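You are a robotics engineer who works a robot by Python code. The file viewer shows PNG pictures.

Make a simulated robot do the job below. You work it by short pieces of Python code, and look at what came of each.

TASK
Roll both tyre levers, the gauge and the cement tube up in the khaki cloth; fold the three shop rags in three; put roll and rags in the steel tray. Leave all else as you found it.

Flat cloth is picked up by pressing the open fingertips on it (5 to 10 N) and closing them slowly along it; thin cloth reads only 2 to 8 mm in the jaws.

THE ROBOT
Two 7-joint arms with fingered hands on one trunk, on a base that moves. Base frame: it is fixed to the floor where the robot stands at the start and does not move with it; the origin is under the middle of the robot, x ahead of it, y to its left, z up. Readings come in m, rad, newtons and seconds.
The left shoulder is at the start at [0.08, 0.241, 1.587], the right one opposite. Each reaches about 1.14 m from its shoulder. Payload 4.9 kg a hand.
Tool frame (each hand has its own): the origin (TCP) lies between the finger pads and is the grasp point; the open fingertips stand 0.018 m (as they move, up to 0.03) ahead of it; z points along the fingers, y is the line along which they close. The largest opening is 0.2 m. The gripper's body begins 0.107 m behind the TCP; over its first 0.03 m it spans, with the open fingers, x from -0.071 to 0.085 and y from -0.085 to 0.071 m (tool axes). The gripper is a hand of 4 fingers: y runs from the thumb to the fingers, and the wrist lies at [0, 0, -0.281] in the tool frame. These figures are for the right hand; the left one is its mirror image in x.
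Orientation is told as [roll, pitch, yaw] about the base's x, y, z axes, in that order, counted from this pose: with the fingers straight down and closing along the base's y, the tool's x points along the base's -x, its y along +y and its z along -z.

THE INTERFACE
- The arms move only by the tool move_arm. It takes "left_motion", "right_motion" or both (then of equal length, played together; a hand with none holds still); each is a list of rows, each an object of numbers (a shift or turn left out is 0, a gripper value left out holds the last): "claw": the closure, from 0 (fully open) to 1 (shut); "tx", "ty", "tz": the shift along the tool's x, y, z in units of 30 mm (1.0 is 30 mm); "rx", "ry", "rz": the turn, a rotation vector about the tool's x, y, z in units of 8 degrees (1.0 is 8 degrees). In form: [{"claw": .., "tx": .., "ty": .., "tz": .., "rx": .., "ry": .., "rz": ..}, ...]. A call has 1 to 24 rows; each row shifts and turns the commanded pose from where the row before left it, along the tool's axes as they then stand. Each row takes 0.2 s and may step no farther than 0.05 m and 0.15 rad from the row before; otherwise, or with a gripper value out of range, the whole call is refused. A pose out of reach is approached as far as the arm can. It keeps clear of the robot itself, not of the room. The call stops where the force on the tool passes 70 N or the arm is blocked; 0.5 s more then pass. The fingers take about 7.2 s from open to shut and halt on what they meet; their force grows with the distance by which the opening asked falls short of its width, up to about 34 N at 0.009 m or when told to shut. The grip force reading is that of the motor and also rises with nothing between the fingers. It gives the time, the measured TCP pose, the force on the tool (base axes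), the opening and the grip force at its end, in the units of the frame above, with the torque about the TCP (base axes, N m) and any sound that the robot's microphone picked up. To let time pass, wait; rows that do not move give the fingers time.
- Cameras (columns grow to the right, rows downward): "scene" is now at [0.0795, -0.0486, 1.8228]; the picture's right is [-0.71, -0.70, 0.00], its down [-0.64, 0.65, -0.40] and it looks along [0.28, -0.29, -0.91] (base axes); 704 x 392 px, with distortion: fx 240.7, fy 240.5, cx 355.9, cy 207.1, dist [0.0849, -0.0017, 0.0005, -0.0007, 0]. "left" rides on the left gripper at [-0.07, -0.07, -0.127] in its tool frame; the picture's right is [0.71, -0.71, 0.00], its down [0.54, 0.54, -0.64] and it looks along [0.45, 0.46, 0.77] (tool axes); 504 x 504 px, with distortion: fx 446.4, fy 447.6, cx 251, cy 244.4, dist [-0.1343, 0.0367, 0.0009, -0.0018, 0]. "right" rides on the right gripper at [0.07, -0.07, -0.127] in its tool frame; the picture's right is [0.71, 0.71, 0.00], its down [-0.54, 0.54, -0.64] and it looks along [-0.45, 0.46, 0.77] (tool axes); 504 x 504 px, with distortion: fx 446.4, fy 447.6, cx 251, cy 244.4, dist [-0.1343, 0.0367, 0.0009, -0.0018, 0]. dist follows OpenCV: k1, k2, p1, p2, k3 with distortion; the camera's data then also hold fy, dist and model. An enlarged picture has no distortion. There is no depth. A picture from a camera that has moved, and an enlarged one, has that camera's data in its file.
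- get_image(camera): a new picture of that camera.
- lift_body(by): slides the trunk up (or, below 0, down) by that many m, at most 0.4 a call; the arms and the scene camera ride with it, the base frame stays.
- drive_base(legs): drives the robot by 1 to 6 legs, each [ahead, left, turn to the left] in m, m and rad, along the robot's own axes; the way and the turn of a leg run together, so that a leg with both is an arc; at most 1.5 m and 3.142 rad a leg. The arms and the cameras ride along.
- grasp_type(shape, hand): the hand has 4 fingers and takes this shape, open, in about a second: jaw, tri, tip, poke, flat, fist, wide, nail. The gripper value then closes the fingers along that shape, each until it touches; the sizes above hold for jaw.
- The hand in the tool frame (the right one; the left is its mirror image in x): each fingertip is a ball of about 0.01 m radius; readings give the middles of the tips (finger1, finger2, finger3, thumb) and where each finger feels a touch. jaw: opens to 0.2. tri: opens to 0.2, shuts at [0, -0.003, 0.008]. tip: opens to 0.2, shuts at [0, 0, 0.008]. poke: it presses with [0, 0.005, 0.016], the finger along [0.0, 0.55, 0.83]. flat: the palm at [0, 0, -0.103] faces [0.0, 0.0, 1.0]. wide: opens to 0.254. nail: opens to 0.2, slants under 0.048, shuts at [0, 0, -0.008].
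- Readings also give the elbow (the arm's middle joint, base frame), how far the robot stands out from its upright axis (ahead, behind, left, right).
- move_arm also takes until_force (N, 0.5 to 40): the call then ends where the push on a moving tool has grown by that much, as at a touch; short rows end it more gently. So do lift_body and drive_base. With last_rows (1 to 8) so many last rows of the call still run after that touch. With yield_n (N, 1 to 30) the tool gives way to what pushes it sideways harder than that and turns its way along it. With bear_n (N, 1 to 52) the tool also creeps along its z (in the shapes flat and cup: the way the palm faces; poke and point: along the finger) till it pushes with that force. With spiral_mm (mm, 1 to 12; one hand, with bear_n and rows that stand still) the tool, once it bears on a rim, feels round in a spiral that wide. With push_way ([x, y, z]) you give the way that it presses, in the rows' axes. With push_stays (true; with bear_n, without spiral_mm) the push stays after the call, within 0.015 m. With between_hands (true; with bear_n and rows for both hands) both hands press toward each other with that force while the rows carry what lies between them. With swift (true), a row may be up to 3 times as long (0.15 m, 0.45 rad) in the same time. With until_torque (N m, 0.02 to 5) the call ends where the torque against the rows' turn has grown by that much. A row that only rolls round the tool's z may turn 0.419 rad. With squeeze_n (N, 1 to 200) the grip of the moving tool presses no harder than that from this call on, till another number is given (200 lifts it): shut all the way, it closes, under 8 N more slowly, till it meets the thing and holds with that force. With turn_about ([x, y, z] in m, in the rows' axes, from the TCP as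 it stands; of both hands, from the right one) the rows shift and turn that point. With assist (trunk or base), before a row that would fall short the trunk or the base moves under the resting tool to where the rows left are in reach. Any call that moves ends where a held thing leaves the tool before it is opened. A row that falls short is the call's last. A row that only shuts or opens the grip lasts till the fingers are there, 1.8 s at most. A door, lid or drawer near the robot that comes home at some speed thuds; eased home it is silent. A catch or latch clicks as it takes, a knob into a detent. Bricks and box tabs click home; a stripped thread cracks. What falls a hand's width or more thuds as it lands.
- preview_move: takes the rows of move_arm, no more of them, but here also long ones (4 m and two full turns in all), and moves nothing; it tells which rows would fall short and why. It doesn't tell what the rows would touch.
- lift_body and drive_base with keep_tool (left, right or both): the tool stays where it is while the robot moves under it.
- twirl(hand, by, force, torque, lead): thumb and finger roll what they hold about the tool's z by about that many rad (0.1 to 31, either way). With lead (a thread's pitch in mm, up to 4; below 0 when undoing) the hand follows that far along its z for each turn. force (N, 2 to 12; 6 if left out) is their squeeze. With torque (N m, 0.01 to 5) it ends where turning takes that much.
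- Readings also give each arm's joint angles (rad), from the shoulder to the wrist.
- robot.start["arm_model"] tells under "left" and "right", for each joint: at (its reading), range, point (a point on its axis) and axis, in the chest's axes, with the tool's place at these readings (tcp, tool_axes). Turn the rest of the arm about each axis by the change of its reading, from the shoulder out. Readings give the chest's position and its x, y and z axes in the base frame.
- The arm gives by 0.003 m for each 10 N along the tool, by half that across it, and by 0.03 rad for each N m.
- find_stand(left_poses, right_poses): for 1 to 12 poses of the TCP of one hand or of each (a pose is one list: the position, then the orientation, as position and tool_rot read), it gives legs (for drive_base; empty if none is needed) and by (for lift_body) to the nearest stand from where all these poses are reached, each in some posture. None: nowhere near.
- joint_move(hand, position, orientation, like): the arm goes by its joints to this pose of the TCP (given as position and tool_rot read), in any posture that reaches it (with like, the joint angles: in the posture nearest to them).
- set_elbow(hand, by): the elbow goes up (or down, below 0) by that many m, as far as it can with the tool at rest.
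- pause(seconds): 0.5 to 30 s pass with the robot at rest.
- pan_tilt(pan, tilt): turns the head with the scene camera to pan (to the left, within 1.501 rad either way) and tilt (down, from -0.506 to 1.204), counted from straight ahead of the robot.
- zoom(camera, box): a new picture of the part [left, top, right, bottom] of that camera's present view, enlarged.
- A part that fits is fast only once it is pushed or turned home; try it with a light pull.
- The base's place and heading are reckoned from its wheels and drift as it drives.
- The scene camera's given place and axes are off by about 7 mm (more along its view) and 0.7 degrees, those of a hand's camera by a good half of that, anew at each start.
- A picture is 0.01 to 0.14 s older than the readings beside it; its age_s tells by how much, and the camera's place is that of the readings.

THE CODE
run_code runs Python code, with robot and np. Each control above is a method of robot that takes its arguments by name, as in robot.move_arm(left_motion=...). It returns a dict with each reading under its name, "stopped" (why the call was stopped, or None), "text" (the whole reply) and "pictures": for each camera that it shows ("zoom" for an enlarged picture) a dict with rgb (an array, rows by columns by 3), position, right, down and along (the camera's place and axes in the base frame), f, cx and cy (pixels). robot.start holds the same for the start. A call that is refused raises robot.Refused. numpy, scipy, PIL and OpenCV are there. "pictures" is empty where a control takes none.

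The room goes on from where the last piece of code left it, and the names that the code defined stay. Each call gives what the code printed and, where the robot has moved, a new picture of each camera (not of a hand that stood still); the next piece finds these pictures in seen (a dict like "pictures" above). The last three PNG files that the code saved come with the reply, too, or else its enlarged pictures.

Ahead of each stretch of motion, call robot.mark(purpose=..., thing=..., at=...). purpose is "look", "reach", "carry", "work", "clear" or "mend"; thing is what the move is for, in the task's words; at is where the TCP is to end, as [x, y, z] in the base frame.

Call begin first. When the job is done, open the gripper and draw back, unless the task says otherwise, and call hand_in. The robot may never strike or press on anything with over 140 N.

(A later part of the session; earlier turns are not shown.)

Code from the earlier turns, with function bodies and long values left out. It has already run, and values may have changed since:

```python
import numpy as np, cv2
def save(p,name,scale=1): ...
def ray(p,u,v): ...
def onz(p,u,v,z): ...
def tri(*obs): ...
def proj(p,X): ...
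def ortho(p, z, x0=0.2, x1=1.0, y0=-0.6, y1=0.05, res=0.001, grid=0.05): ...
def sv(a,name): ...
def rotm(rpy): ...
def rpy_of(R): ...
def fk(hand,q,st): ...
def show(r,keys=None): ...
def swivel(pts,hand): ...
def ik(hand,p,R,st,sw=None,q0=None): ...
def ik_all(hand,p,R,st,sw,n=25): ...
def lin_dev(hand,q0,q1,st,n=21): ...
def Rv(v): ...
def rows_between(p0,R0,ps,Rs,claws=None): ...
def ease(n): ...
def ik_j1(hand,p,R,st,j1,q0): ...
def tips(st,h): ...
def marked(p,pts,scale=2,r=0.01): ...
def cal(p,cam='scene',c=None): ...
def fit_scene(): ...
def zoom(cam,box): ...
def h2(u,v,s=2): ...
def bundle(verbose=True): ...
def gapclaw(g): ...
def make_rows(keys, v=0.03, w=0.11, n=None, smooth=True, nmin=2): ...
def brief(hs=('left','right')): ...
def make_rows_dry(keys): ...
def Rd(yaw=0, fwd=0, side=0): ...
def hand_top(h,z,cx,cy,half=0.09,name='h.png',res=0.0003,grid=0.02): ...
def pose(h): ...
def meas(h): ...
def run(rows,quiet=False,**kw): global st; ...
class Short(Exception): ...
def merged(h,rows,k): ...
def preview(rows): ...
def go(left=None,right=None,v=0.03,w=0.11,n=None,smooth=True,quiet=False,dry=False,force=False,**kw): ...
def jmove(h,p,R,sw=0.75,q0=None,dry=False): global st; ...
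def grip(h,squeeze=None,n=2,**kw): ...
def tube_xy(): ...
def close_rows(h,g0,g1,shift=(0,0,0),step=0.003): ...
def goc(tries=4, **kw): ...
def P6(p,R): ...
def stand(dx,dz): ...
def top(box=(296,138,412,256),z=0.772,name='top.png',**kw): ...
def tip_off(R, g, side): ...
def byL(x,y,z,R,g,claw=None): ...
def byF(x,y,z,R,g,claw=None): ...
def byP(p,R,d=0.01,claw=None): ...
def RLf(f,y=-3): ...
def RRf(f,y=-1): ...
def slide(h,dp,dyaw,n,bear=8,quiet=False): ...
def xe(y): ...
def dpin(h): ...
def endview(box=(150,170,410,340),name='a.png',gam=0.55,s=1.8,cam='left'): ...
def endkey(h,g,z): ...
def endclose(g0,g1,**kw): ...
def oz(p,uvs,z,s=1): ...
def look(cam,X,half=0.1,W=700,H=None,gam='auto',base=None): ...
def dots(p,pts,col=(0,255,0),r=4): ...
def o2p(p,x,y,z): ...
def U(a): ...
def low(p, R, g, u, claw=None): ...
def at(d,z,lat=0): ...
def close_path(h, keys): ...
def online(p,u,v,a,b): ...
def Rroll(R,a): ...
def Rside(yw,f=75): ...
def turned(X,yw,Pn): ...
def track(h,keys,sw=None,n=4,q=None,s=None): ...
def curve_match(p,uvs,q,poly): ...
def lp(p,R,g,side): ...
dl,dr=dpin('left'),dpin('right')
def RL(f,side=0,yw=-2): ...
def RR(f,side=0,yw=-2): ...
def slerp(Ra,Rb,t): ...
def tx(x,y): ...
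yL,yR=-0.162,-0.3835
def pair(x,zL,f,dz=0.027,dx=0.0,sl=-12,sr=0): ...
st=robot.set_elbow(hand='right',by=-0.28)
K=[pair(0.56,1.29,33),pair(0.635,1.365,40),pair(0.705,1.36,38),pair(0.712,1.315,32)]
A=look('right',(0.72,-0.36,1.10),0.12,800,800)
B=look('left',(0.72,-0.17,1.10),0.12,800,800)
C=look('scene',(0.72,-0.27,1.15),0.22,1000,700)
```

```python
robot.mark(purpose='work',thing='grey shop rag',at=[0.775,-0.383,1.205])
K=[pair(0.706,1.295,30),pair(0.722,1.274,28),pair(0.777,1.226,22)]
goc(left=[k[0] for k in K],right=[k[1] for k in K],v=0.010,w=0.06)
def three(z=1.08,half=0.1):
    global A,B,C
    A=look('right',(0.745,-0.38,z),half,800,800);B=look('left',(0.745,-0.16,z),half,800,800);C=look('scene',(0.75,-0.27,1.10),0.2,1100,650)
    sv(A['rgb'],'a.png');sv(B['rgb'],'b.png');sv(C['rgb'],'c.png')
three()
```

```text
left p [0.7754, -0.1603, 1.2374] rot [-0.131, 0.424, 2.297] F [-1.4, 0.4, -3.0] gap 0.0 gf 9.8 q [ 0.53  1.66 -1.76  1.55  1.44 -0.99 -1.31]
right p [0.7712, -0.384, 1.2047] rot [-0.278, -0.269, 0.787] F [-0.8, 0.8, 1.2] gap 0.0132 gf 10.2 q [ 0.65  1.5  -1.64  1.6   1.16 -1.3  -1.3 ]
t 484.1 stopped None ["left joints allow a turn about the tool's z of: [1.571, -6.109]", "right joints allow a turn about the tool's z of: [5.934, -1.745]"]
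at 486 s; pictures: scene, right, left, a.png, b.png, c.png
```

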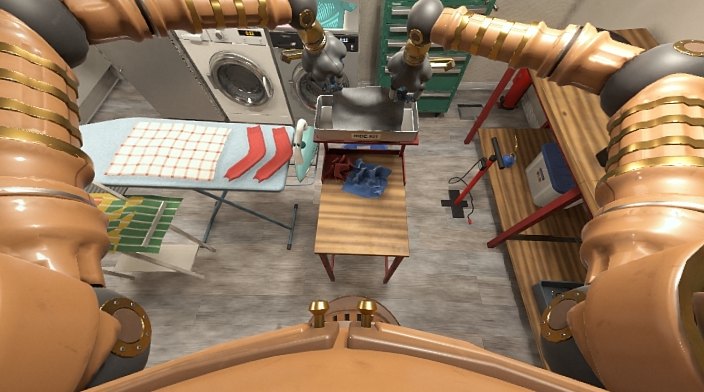

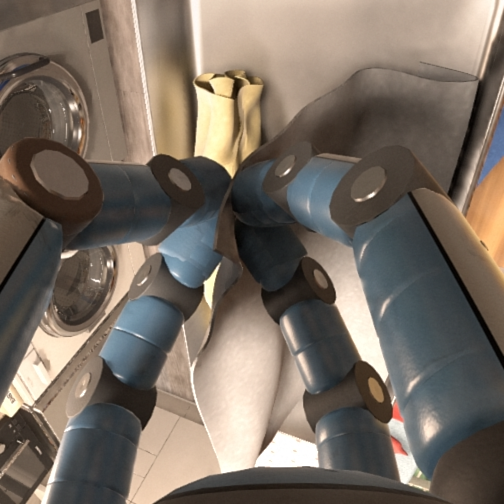

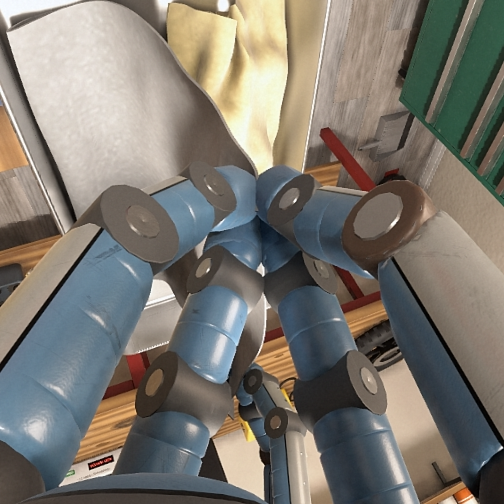

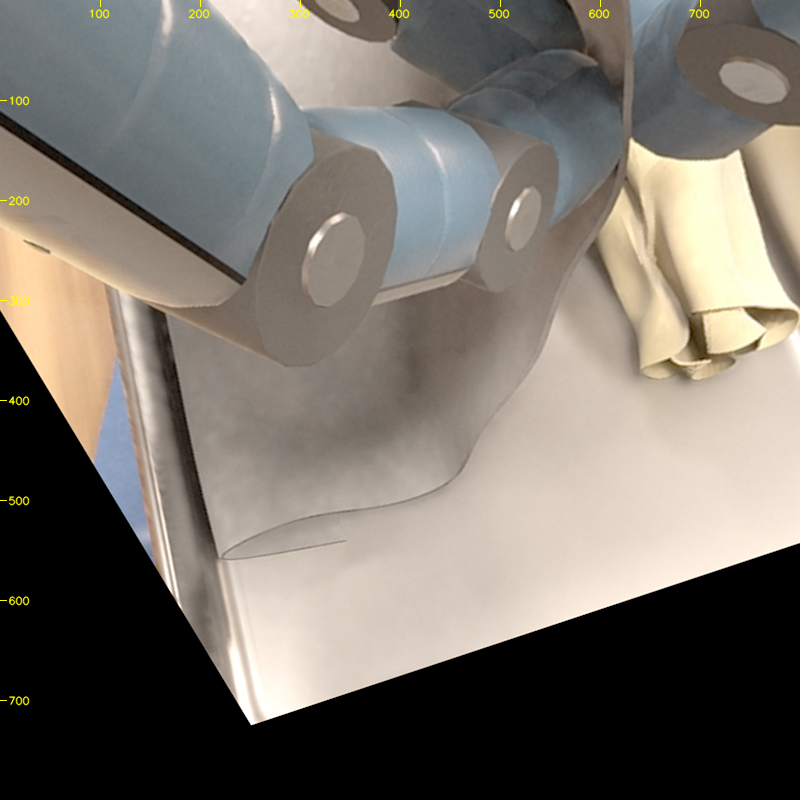

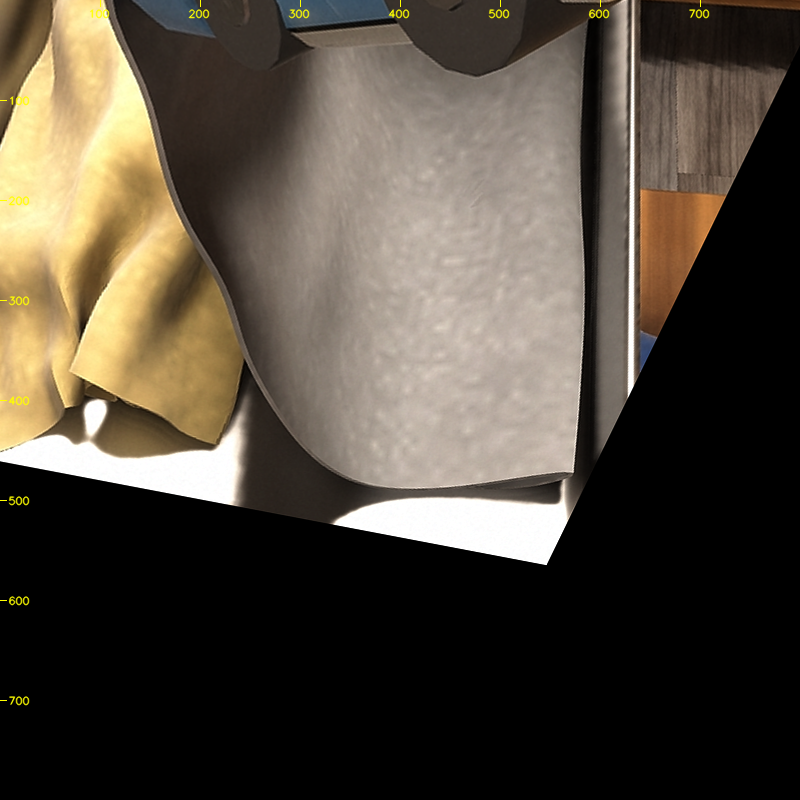

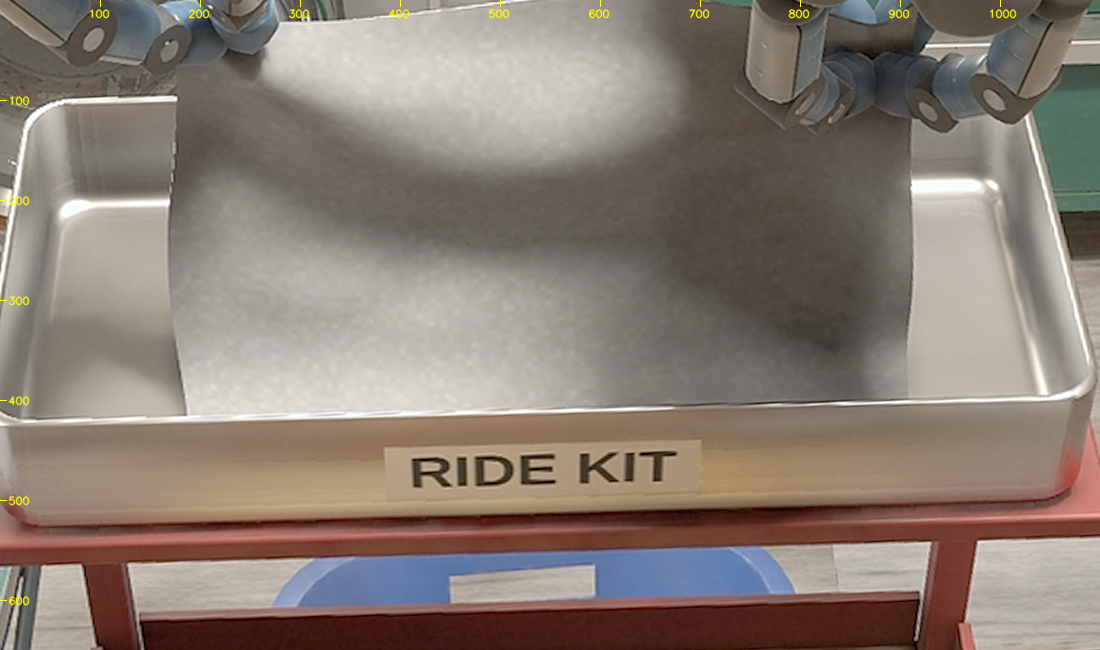

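```python
robot.mark(purpose='mend',thing='grey shop rag',at=[0.70,-0.383,1.297])
K=[pair(0.752,1.28,26),pair(0.725,1.318,29),pair(0.703,1.322,30)]
goc(left=[k[0] for k in K],right=[k[1] for k in K],v=0.014,w=0.06)
A=look('right',(0.71,-0.38,1.08),0.06,800,800);B=look('left',(0.715,-0.18,1.08),0.07,800,800)
sv(A['rgb'],'a.png');sv(B['rgb'],'b.png')
```

```text
left p [0.6993, -0.16, 1.3326] rot [-0.246, 0.515, 2.257] F [-1.4, -0.8, -4.5] gap 0.0 gf 9.9 q [ 0.67  1.82 -1.68  1.91  1.31 -1.01 -1.02]
right p [0.6958, -0.3834, 1.3002] rot [-0.382, -0.361, 0.819] F [0.9, 2.4, 1.2] gap 0.0132 gf 9.8 q [ 0.79  1.61 -1.57  1.96  1.1  -1.38 -1.08]
t 488.9 stopped None ["left joints allow a turn about the tool's z of: [1.92, -4.712]", "right joints allow a turn about the tool's z of: [4.712, -2.094]"]
at 490 s; pictures: scene, right, left, a.png, b.png
```

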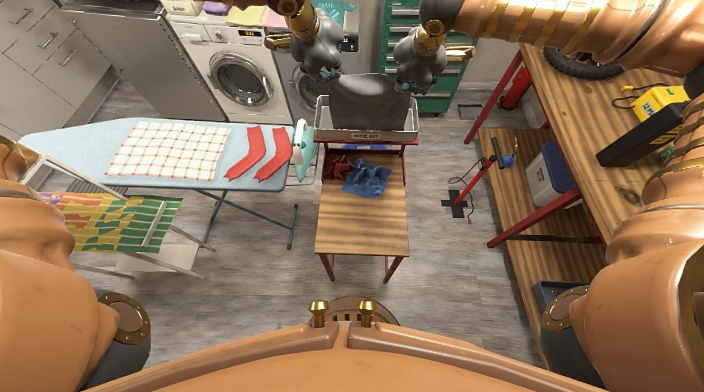

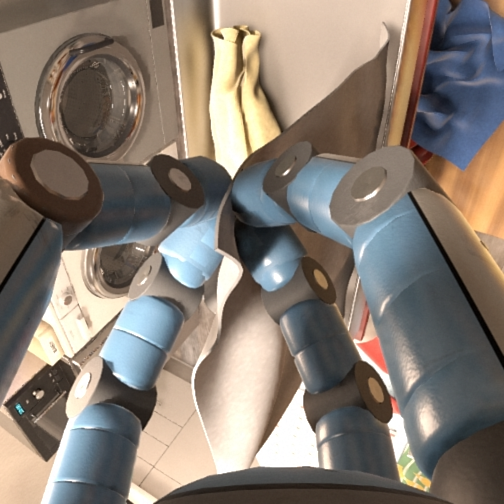

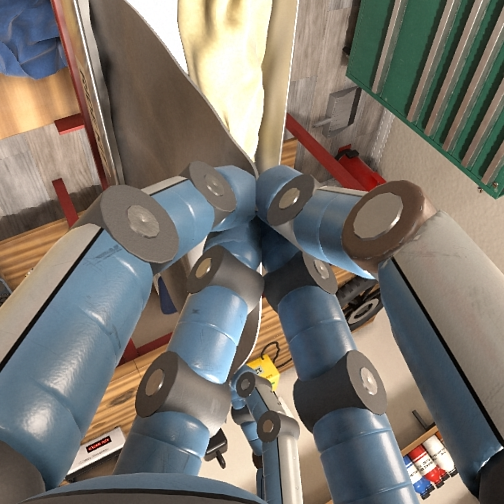

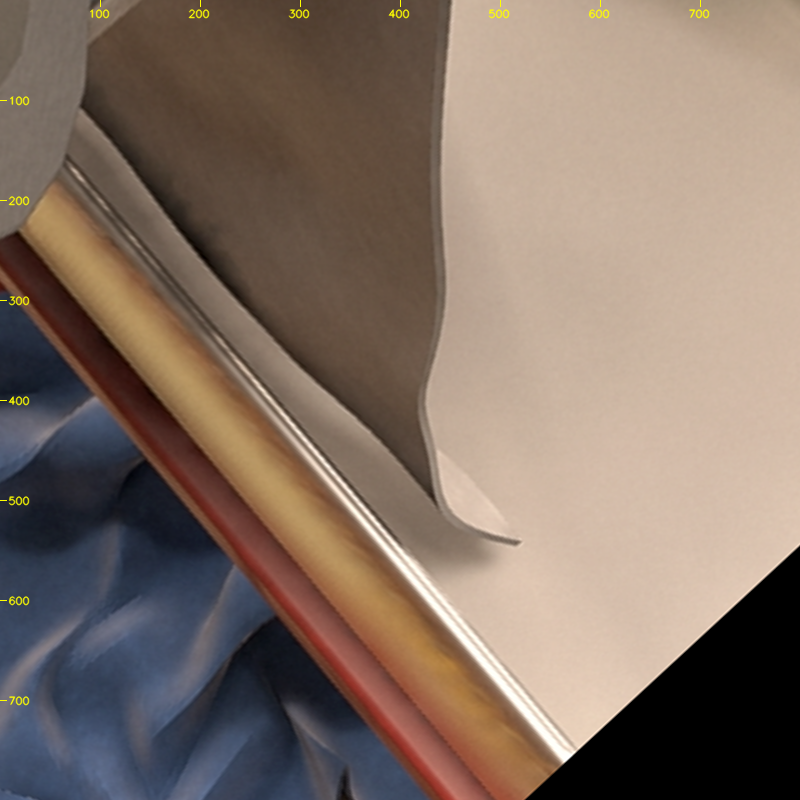

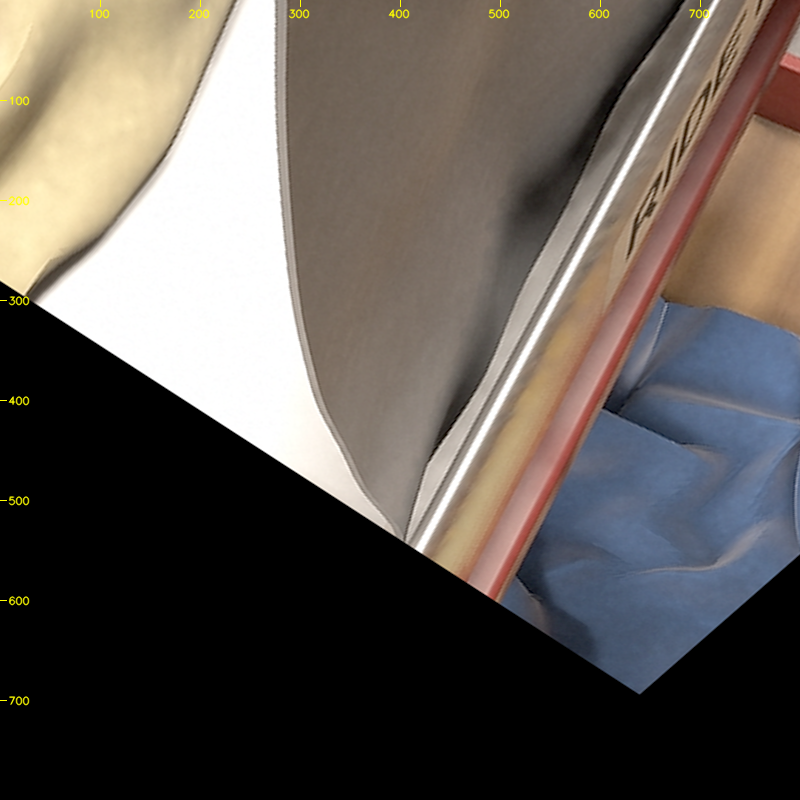

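```python
robot.mark(purpose='work',thing='grey shop rag',at=[0.70,-0.383,1.21])
K=[pair(0.75,1.322,28,0.025),pair(0.773,1.315,26,0.025)]
goc(left=[k[0] for k in K],right=[k[1] for k in K],v=0.014,w=0.06,quiet=True)
K=[pair(0.762,1.298,25,0.025),pair(0.735,1.266,23,0.025),pair(0.703,1.232,20,0.025)]
goc(left=[k[0] for k in K],right=[k[1] for k in K],v=0.010,w=0.06)
three()
```

```text
left p [0.7024, -0.1596, 1.242] rot [-0.105, 0.394, 2.304] F [-3.1, 0.0, -3.8] gap 0.0 gf 9.9 q [ 0.61  1.71 -1.77  1.76  1.42 -1.01 -1.17]
right p [0.6984, -0.3836, 1.2119] rot [-0.255, -0.248, 0.778] F [-0.4, 1.9, 1.6] gap 0.0132 gf 10.2 q [ 0.74  1.52 -1.65  1.82  1.18 -1.36 -1.18]
t 496.0 stopped None ["left joints allow a turn about the tool's z of: [1.745, -4.887]", "right joints allow a turn about the tool's z of: [4.712, -1.92]"]
at 496 s; pictures: scene, right, left, a.png, b.png, c.png
```

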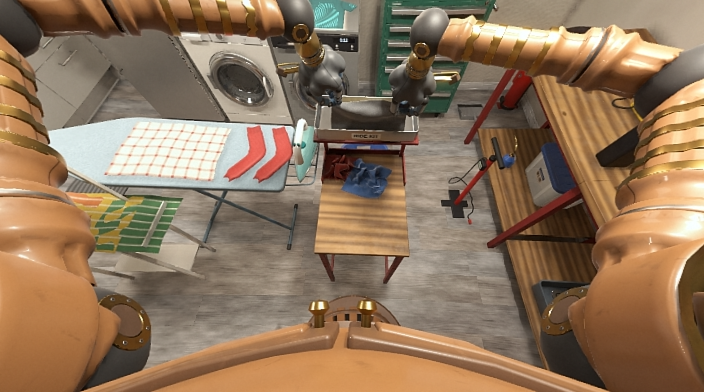

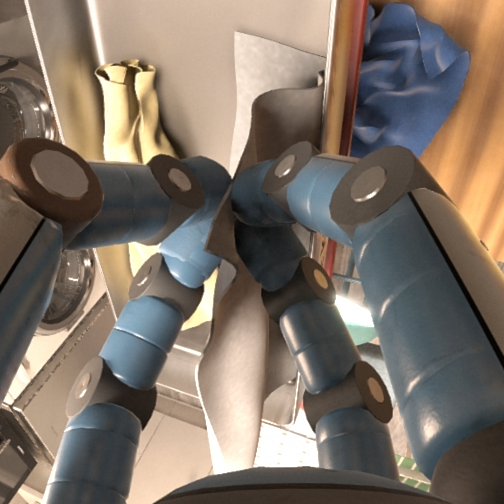

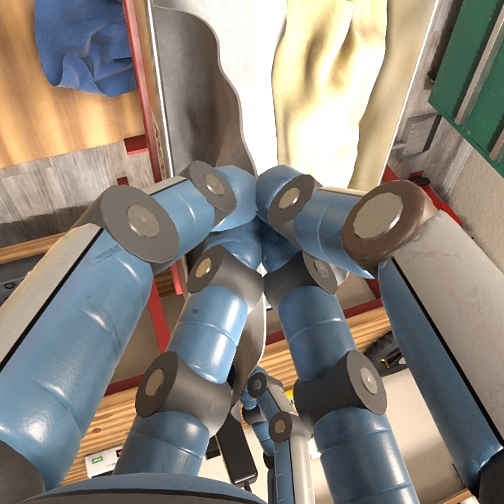

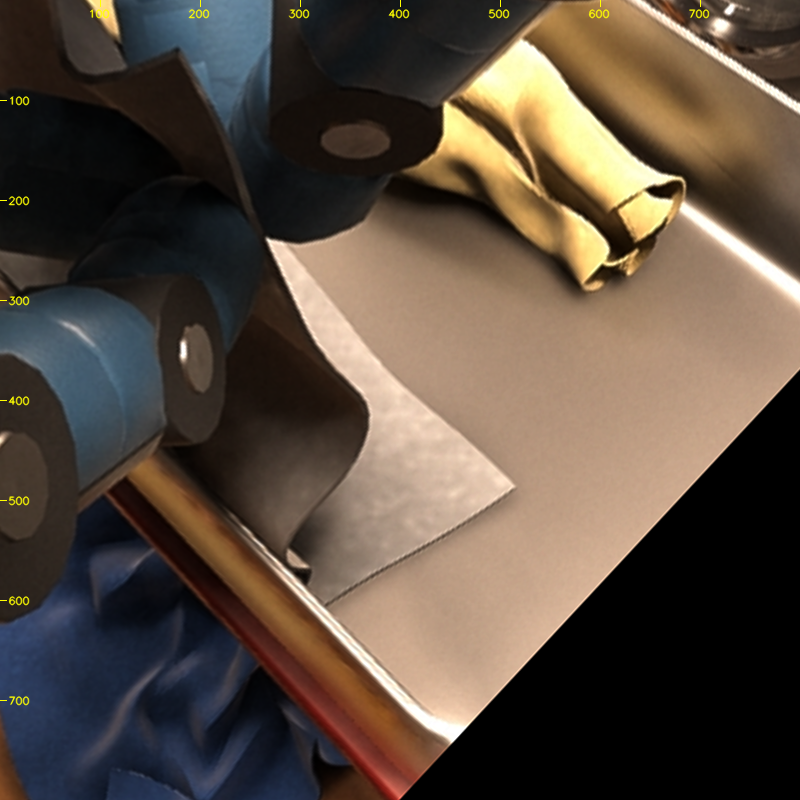

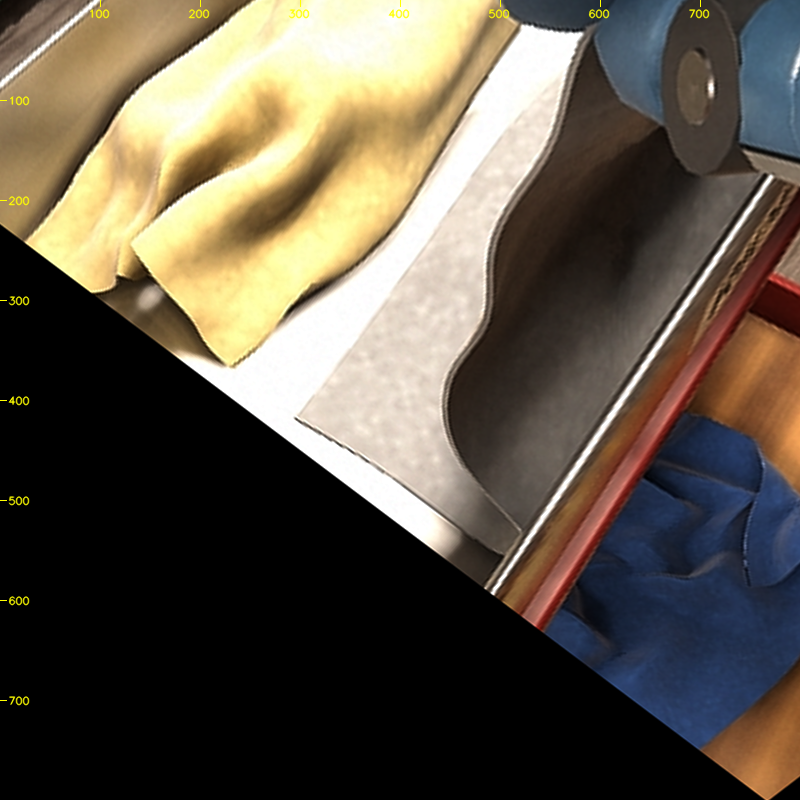

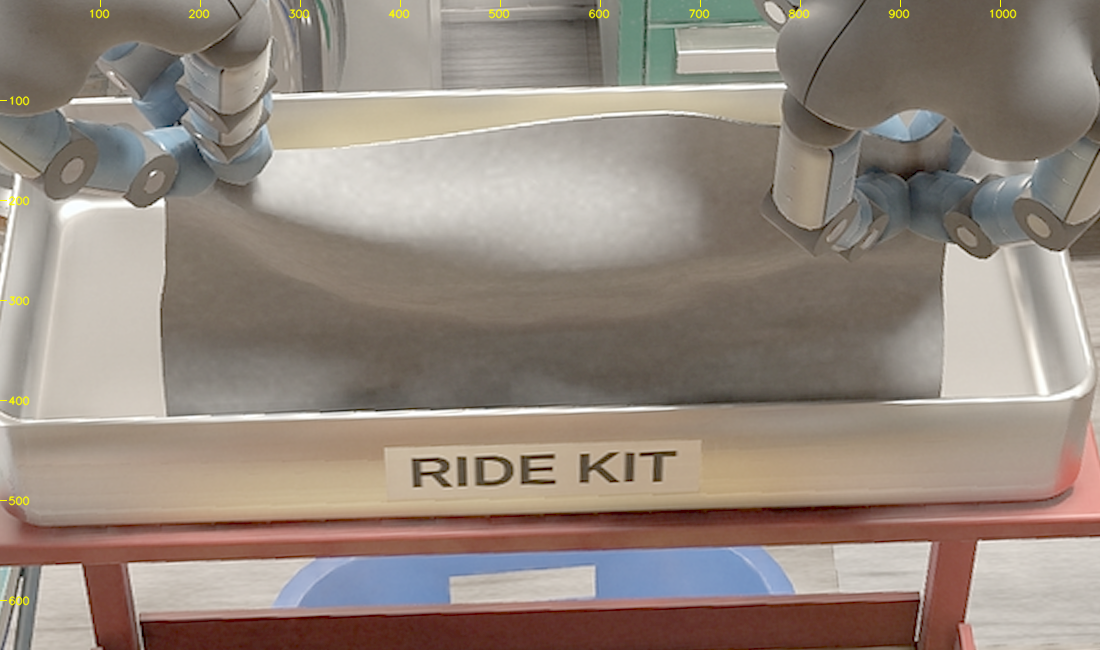

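```python
print('hem R',oz(A,((515,487),(400,385),(290,245),(328,603)),1.066),'hem L',oz(B,((297,418),(420,260),(550,95),(503,552)),1.066))
print('right side edge');e=curve_match(A,((280,260),(320,350),(365,405),(360,450),(320,505),(290,545)),C,((945,240),(944,300),(943,350),(941,397),(938,440)))
print('left side edge');e=curve_match(B,((570,70),(545,165),(495,235),(487,310),(445,390),(455,455),(490,500),(520,530)),C,((165,200),(163,270),(161,330),(166,413),(172,460)))
print('width by hem corners for floor z:',[(z,round(np.linalg.norm(onz(A,515,487,z)-onz(B,297,418,z)),4)) for z in(1.06,1.07,1.08,1.09)])
```

```text
hem R [[0.7531, -0.4129], [0.7539, -0.3712], [0.7649, -0.316], [0.6987, -0.4014]] hem L [[0.7691, -0.1477], [0.7688, -0.2081], [0.7681, -0.2829], [0.7049, -0.144]]
right side edge
    [ 0.7025 -0.3954  1.1833] [0.0059, 0.0059]
    [ 0.706  -0.4003  1.1701] [0.0001, 0.0001]
    [ 0.7123 -0.4034  1.1477] [0.0001, 0.0001]
    [ 0.7097 -0.4042  1.1352] [0.0001, 0.0001]
    [ 0.6994 -0.4031  1.1242] [0.0, 0.0]
    [ 0.6915 -0.4021  1.1164] [0.0001, 0.0001]
left side edge
    [ 0.7064 -0.1465  1.2136] [0.0077, 0.0077]
    [ 0.7091 -0.1432  1.2042] [0.0018, 0.0018]
    [ 0.7151 -0.1405  1.1896] [0.0001, 0.0001]
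    [ 0.7141 -0.1385  1.1721] [0.0, 0.0]
    [ 0.7192 -0.1351  1.1456] [0.0001, 0.0001]
    [ 0.7152 -0.1336  1.1254] [0.0001, 0.0001]
    [ 0.7063 -0.1338  1.1133] [0.0001, 0.0001]
    [ 0.6987 -0.1343  1.1069] [0.0001, 0.0001]
width by hem corners for floor z: [(1.06, np.float64(0.2618)), (1.07, np.float64(0.2683)), (1.08, np.float64(0.2749)), (1.09, np.float64(0.2815))]
at 496 s; pictures: none, as the robot has not moved
```

```python
robot.mark(purpose='mend',thing='grey shop rag',at=[0.70,-0.383,1.195])
K=[pair(0.735,1.28,23,0.025),pair(0.765,1.317,26,0.026,0.004),pair(0.789,1.315,26,0.027,0.008)]
goc(left=[k[0] for k in K],right=[k[1] for k in K],v=0.016,w=0.06,quiet=True)
K=[pair(0.778,1.297,25,0.027,0.008),pair(0.745,1.258,23,0.028,0.005),pair(0.706,1.219,20,0.029)]
goc(left=[k[0] for k in K],right=[k[1] for k in K],v=0.010,w=0.06)
three()
```

```text
left p [0.705, -0.1595, 1.2286] rot [-0.108, 0.396, 2.3] F [-2.1, 0.6, -1.3] gap 0.0 gf 9.9 q [ 0.61  1.69 -1.78  1.76  1.4  -1.   -1.17]
right p [0.7014, -0.3841, 1.1946] rot [-0.255, -0.248, 0.78] F [1.3, 2.1, 2.2] gap 0.0132 gf 10.3 q [ 0.73  1.5  -1.67  1.8   1.15 -1.34 -1.18]
t 502.6 stopped None ["left joints allow a turn about the tool's z of: [1.745, -5.061]", "right joints allow a turn about the tool's z of: [4.887, -1.92]"]
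at 503 s; pictures: scene, right, left, a.png, b.png, c.png
```

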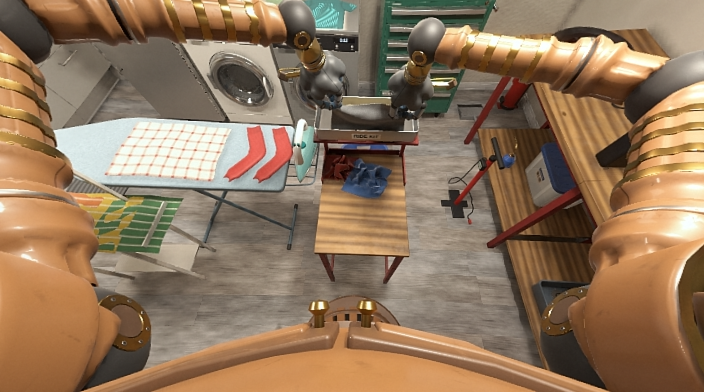

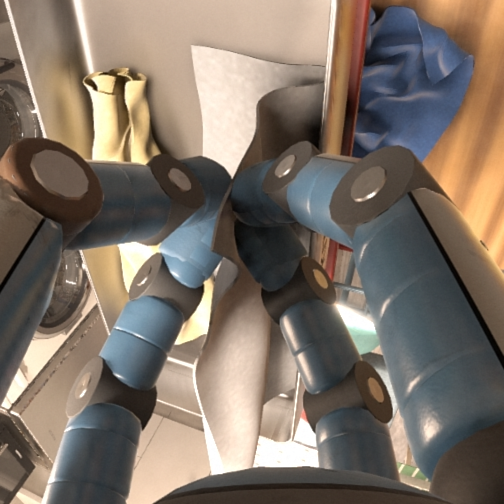

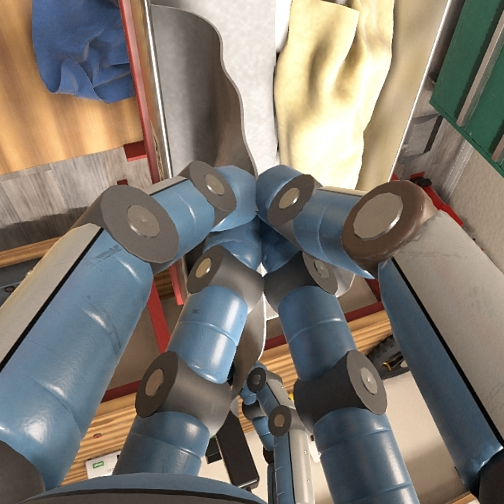

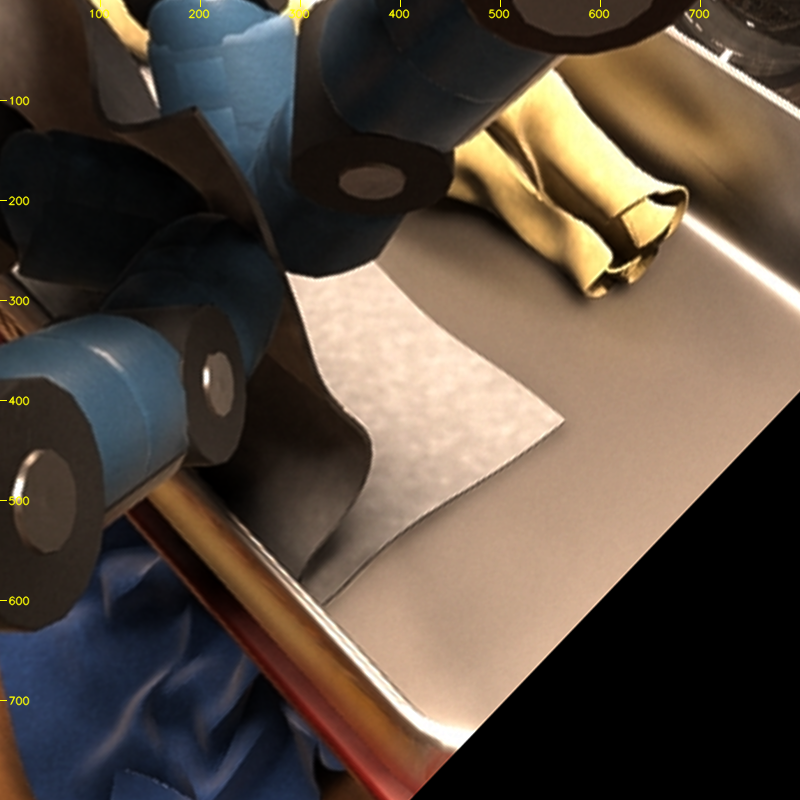

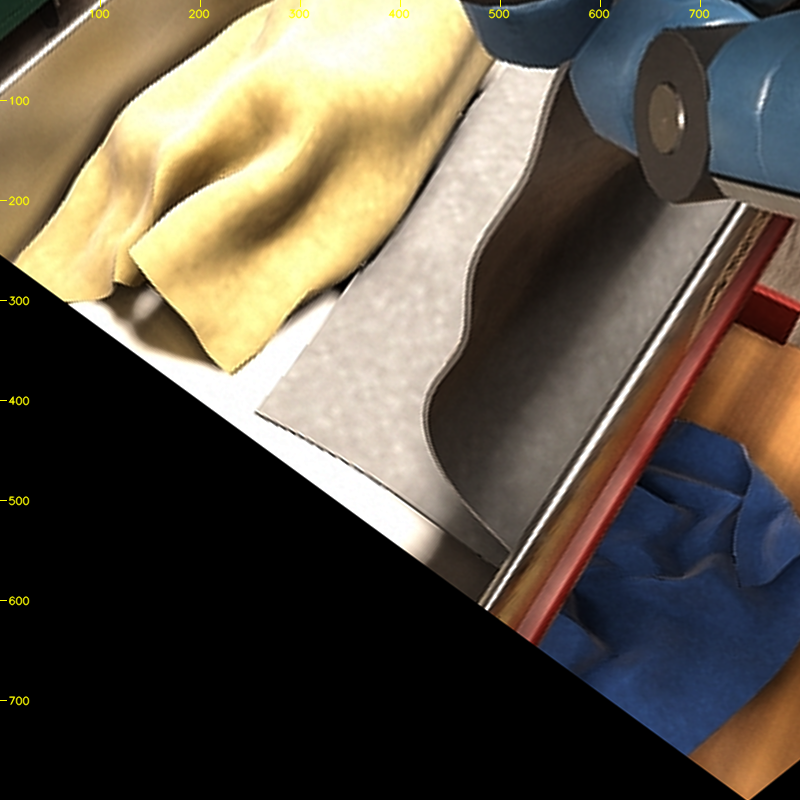

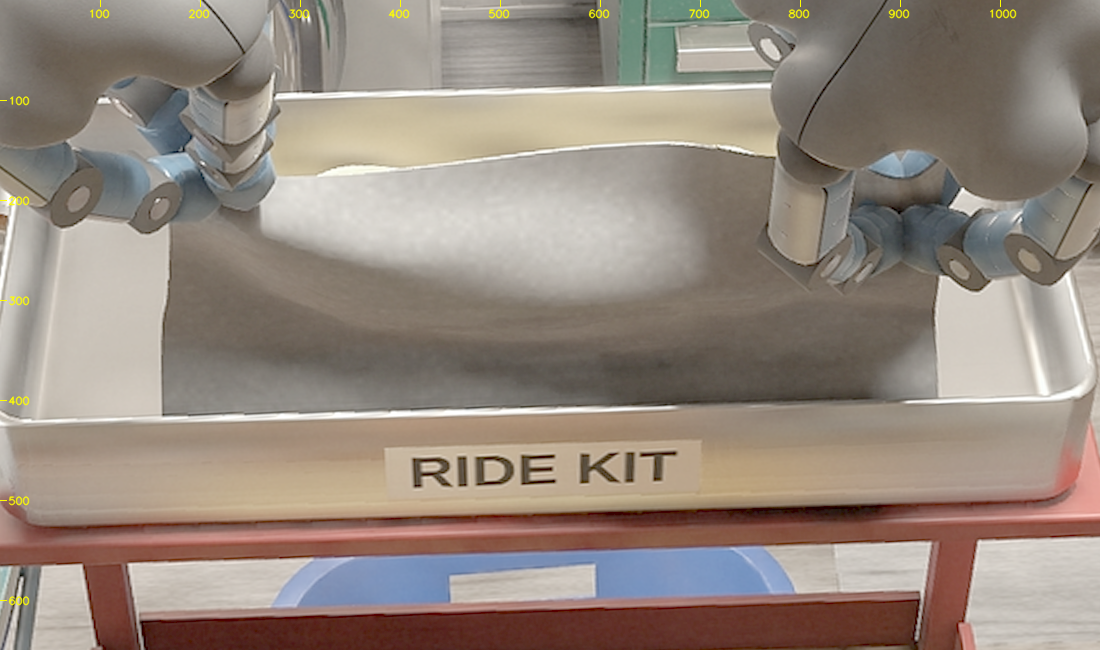

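```python
print('hem R',oz(A,((565,420),(440,330)),1.066),'hem L',oz(B,((257,412),(430,190)),1.066))
robot.mark(purpose='work',thing='grey shop rag',at=[0.778,-0.383,1.13])
K=[pair(0.725,1.203,18,0.028),pair(0.782,1.150,14,0.026)]
goc(left=[k[0] for k in K],right=[k[1] for k in K],v=0.009,w=0.06)
three(1.08,0.085)
```

```text
hem R [[0.7776, -0.4086], [0.7746, -0.3655]] hem L [[0.7795, -0.1444], [0.7793, -0.2336]]
left p [0.7819, -0.1595, 1.16] rot [-0.028, 0.323, 2.316] F [-1.0, -1.6, -3.1] gap 0.0 gf 9.9 q [ 0.46  1.56 -1.8   1.35  1.55 -1.02 -1.48]
right p [0.7775, -0.3837, 1.1281] rot [-0.176, -0.173, 0.766] F [-2.1, 1.1, 2.2] gap 0.0132 gf 10.2 q [ 0.58  1.42 -1.68  1.4   1.24 -1.28 -1.42]
t 506.3 stopped None ["left joints allow a turn about the tool's z of: [1.396, -4.538]", "right joints allow a turn about the tool's z of: [5.76, -1.571]"]
at 507 s; pictures: scene, right, left, a.png, b.png, c.png
```

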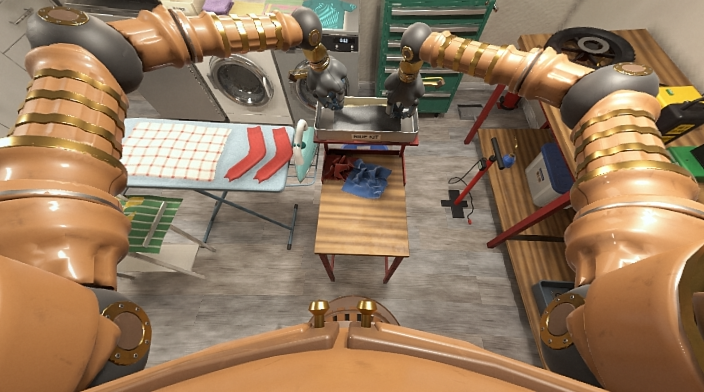

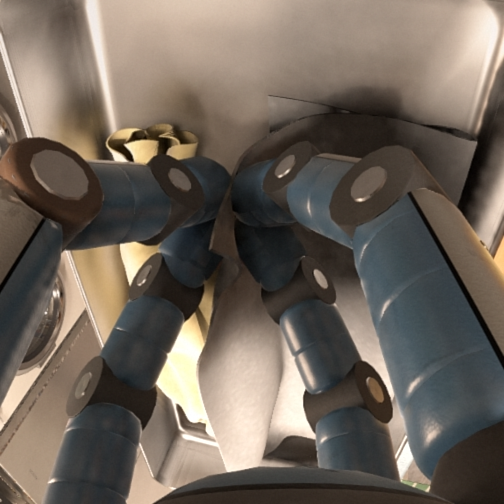

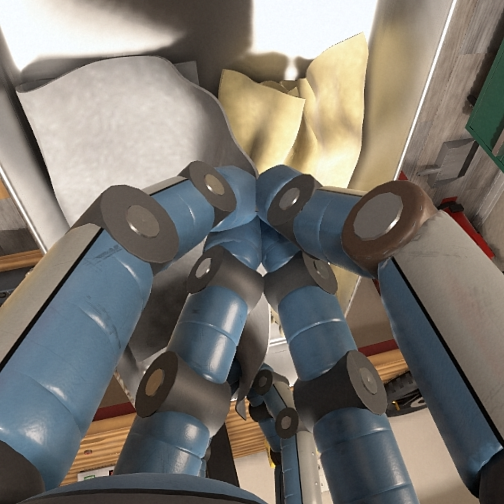

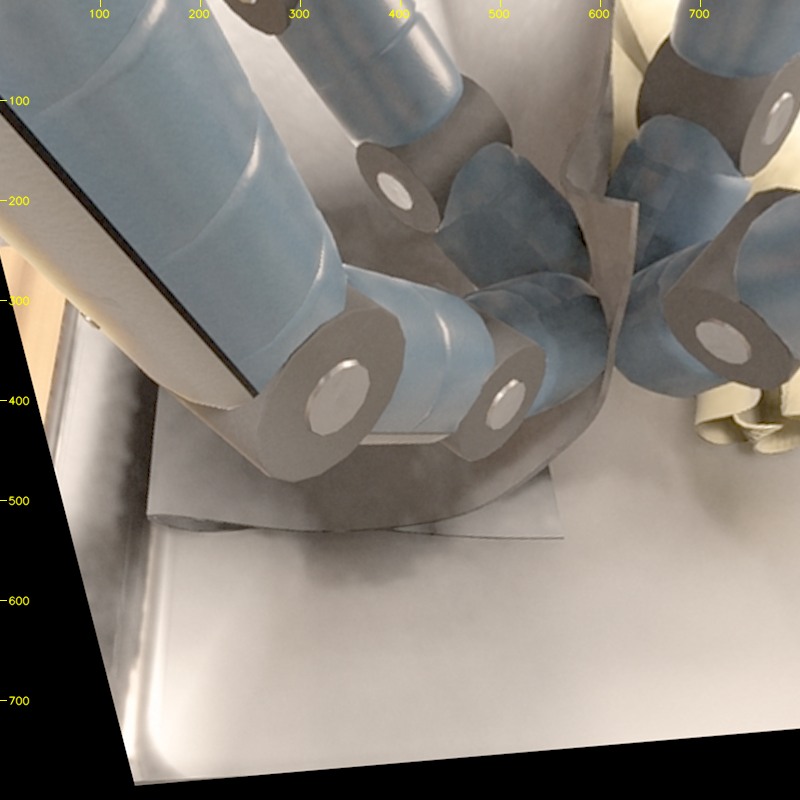

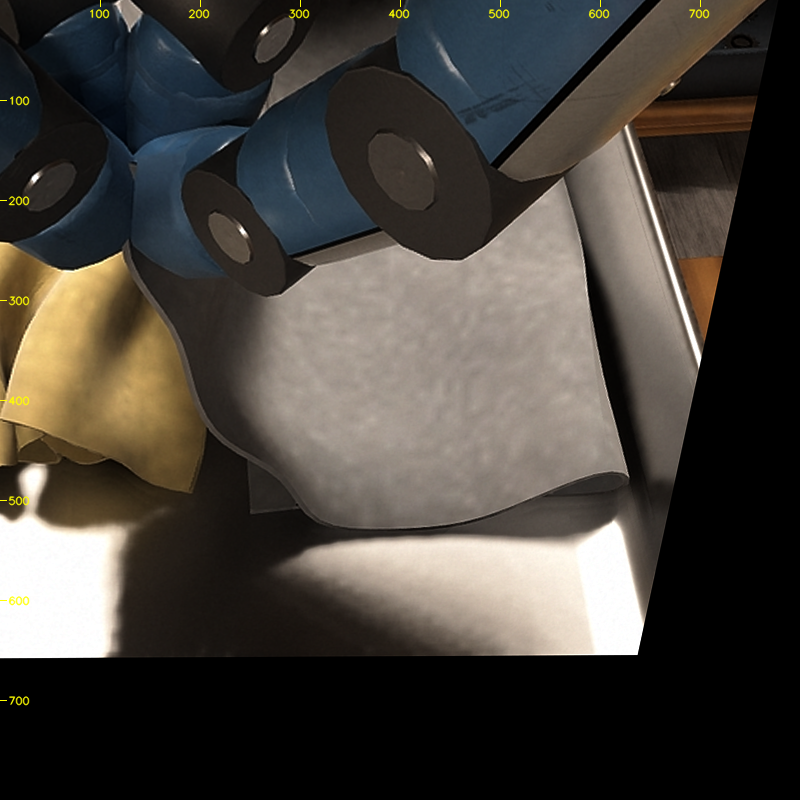

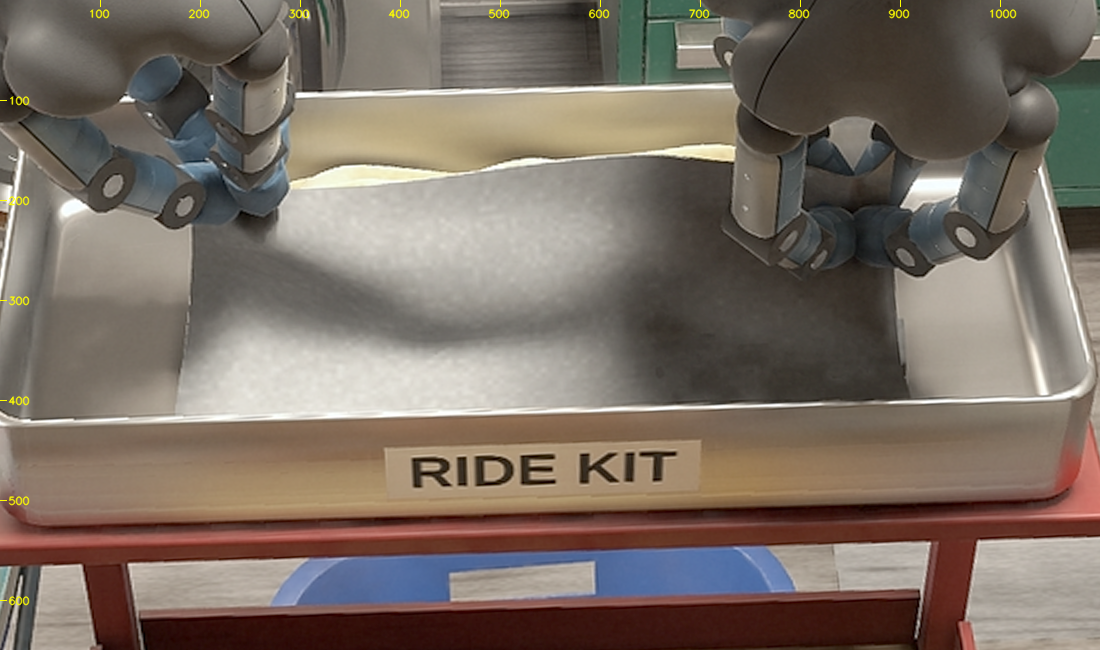

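```python
print('fold',oz(A,((148,517),),1.07),oz(B,((629,480),),1.07))
def two(xl,zl,xr,zr,f,c=None,sl=-10): return byP((xl,yL,zl),RL(f,sl),dl,c),byP((xr,yR,zr),RR(f,0),dr,c)
robot.mark(purpose='work',thing='grey shop rag',at=[0.745,-0.383,1.098])
K=[two(0.786,1.134,0.779,1.109,13),two(0.762,1.121,0.766,1.099,11),two(0.729,1.112,0.746,1.092,8)]
goc(left=[k[0] for k in K],right=[k[1] for k in K],v=0.007,w=0.06)
three(1.08,0.085)
```

```text
fold [[0.6907, -0.3985]] [[0.6981, -0.1408]]
left p [0.727, -0.1597, 1.1228] rot [0.024, 0.227, 2.325] F [-0.8, 0.5, -2.4] gap 0.0 gf 10.1 q [ 0.47  1.54 -1.84  1.43  1.56 -1.07 -1.43]
right p [0.7453, -0.3837, 1.0965] rot [-0.101, -0.101, 0.754] F [1.3, 2.0, 1.6] gap 0.0132 gf 9.8 q [ 0.58  1.39 -1.7   1.4   1.3  -1.32 -1.44]
t 509.6 stopped None ["left joints allow a turn about the tool's z of: [1.396, -4.538]", "right joints allow a turn about the tool's z of: [5.76, -1.571]"]
at 511 s; pictures: scene, right, left, a.png, b.png, c.png
```

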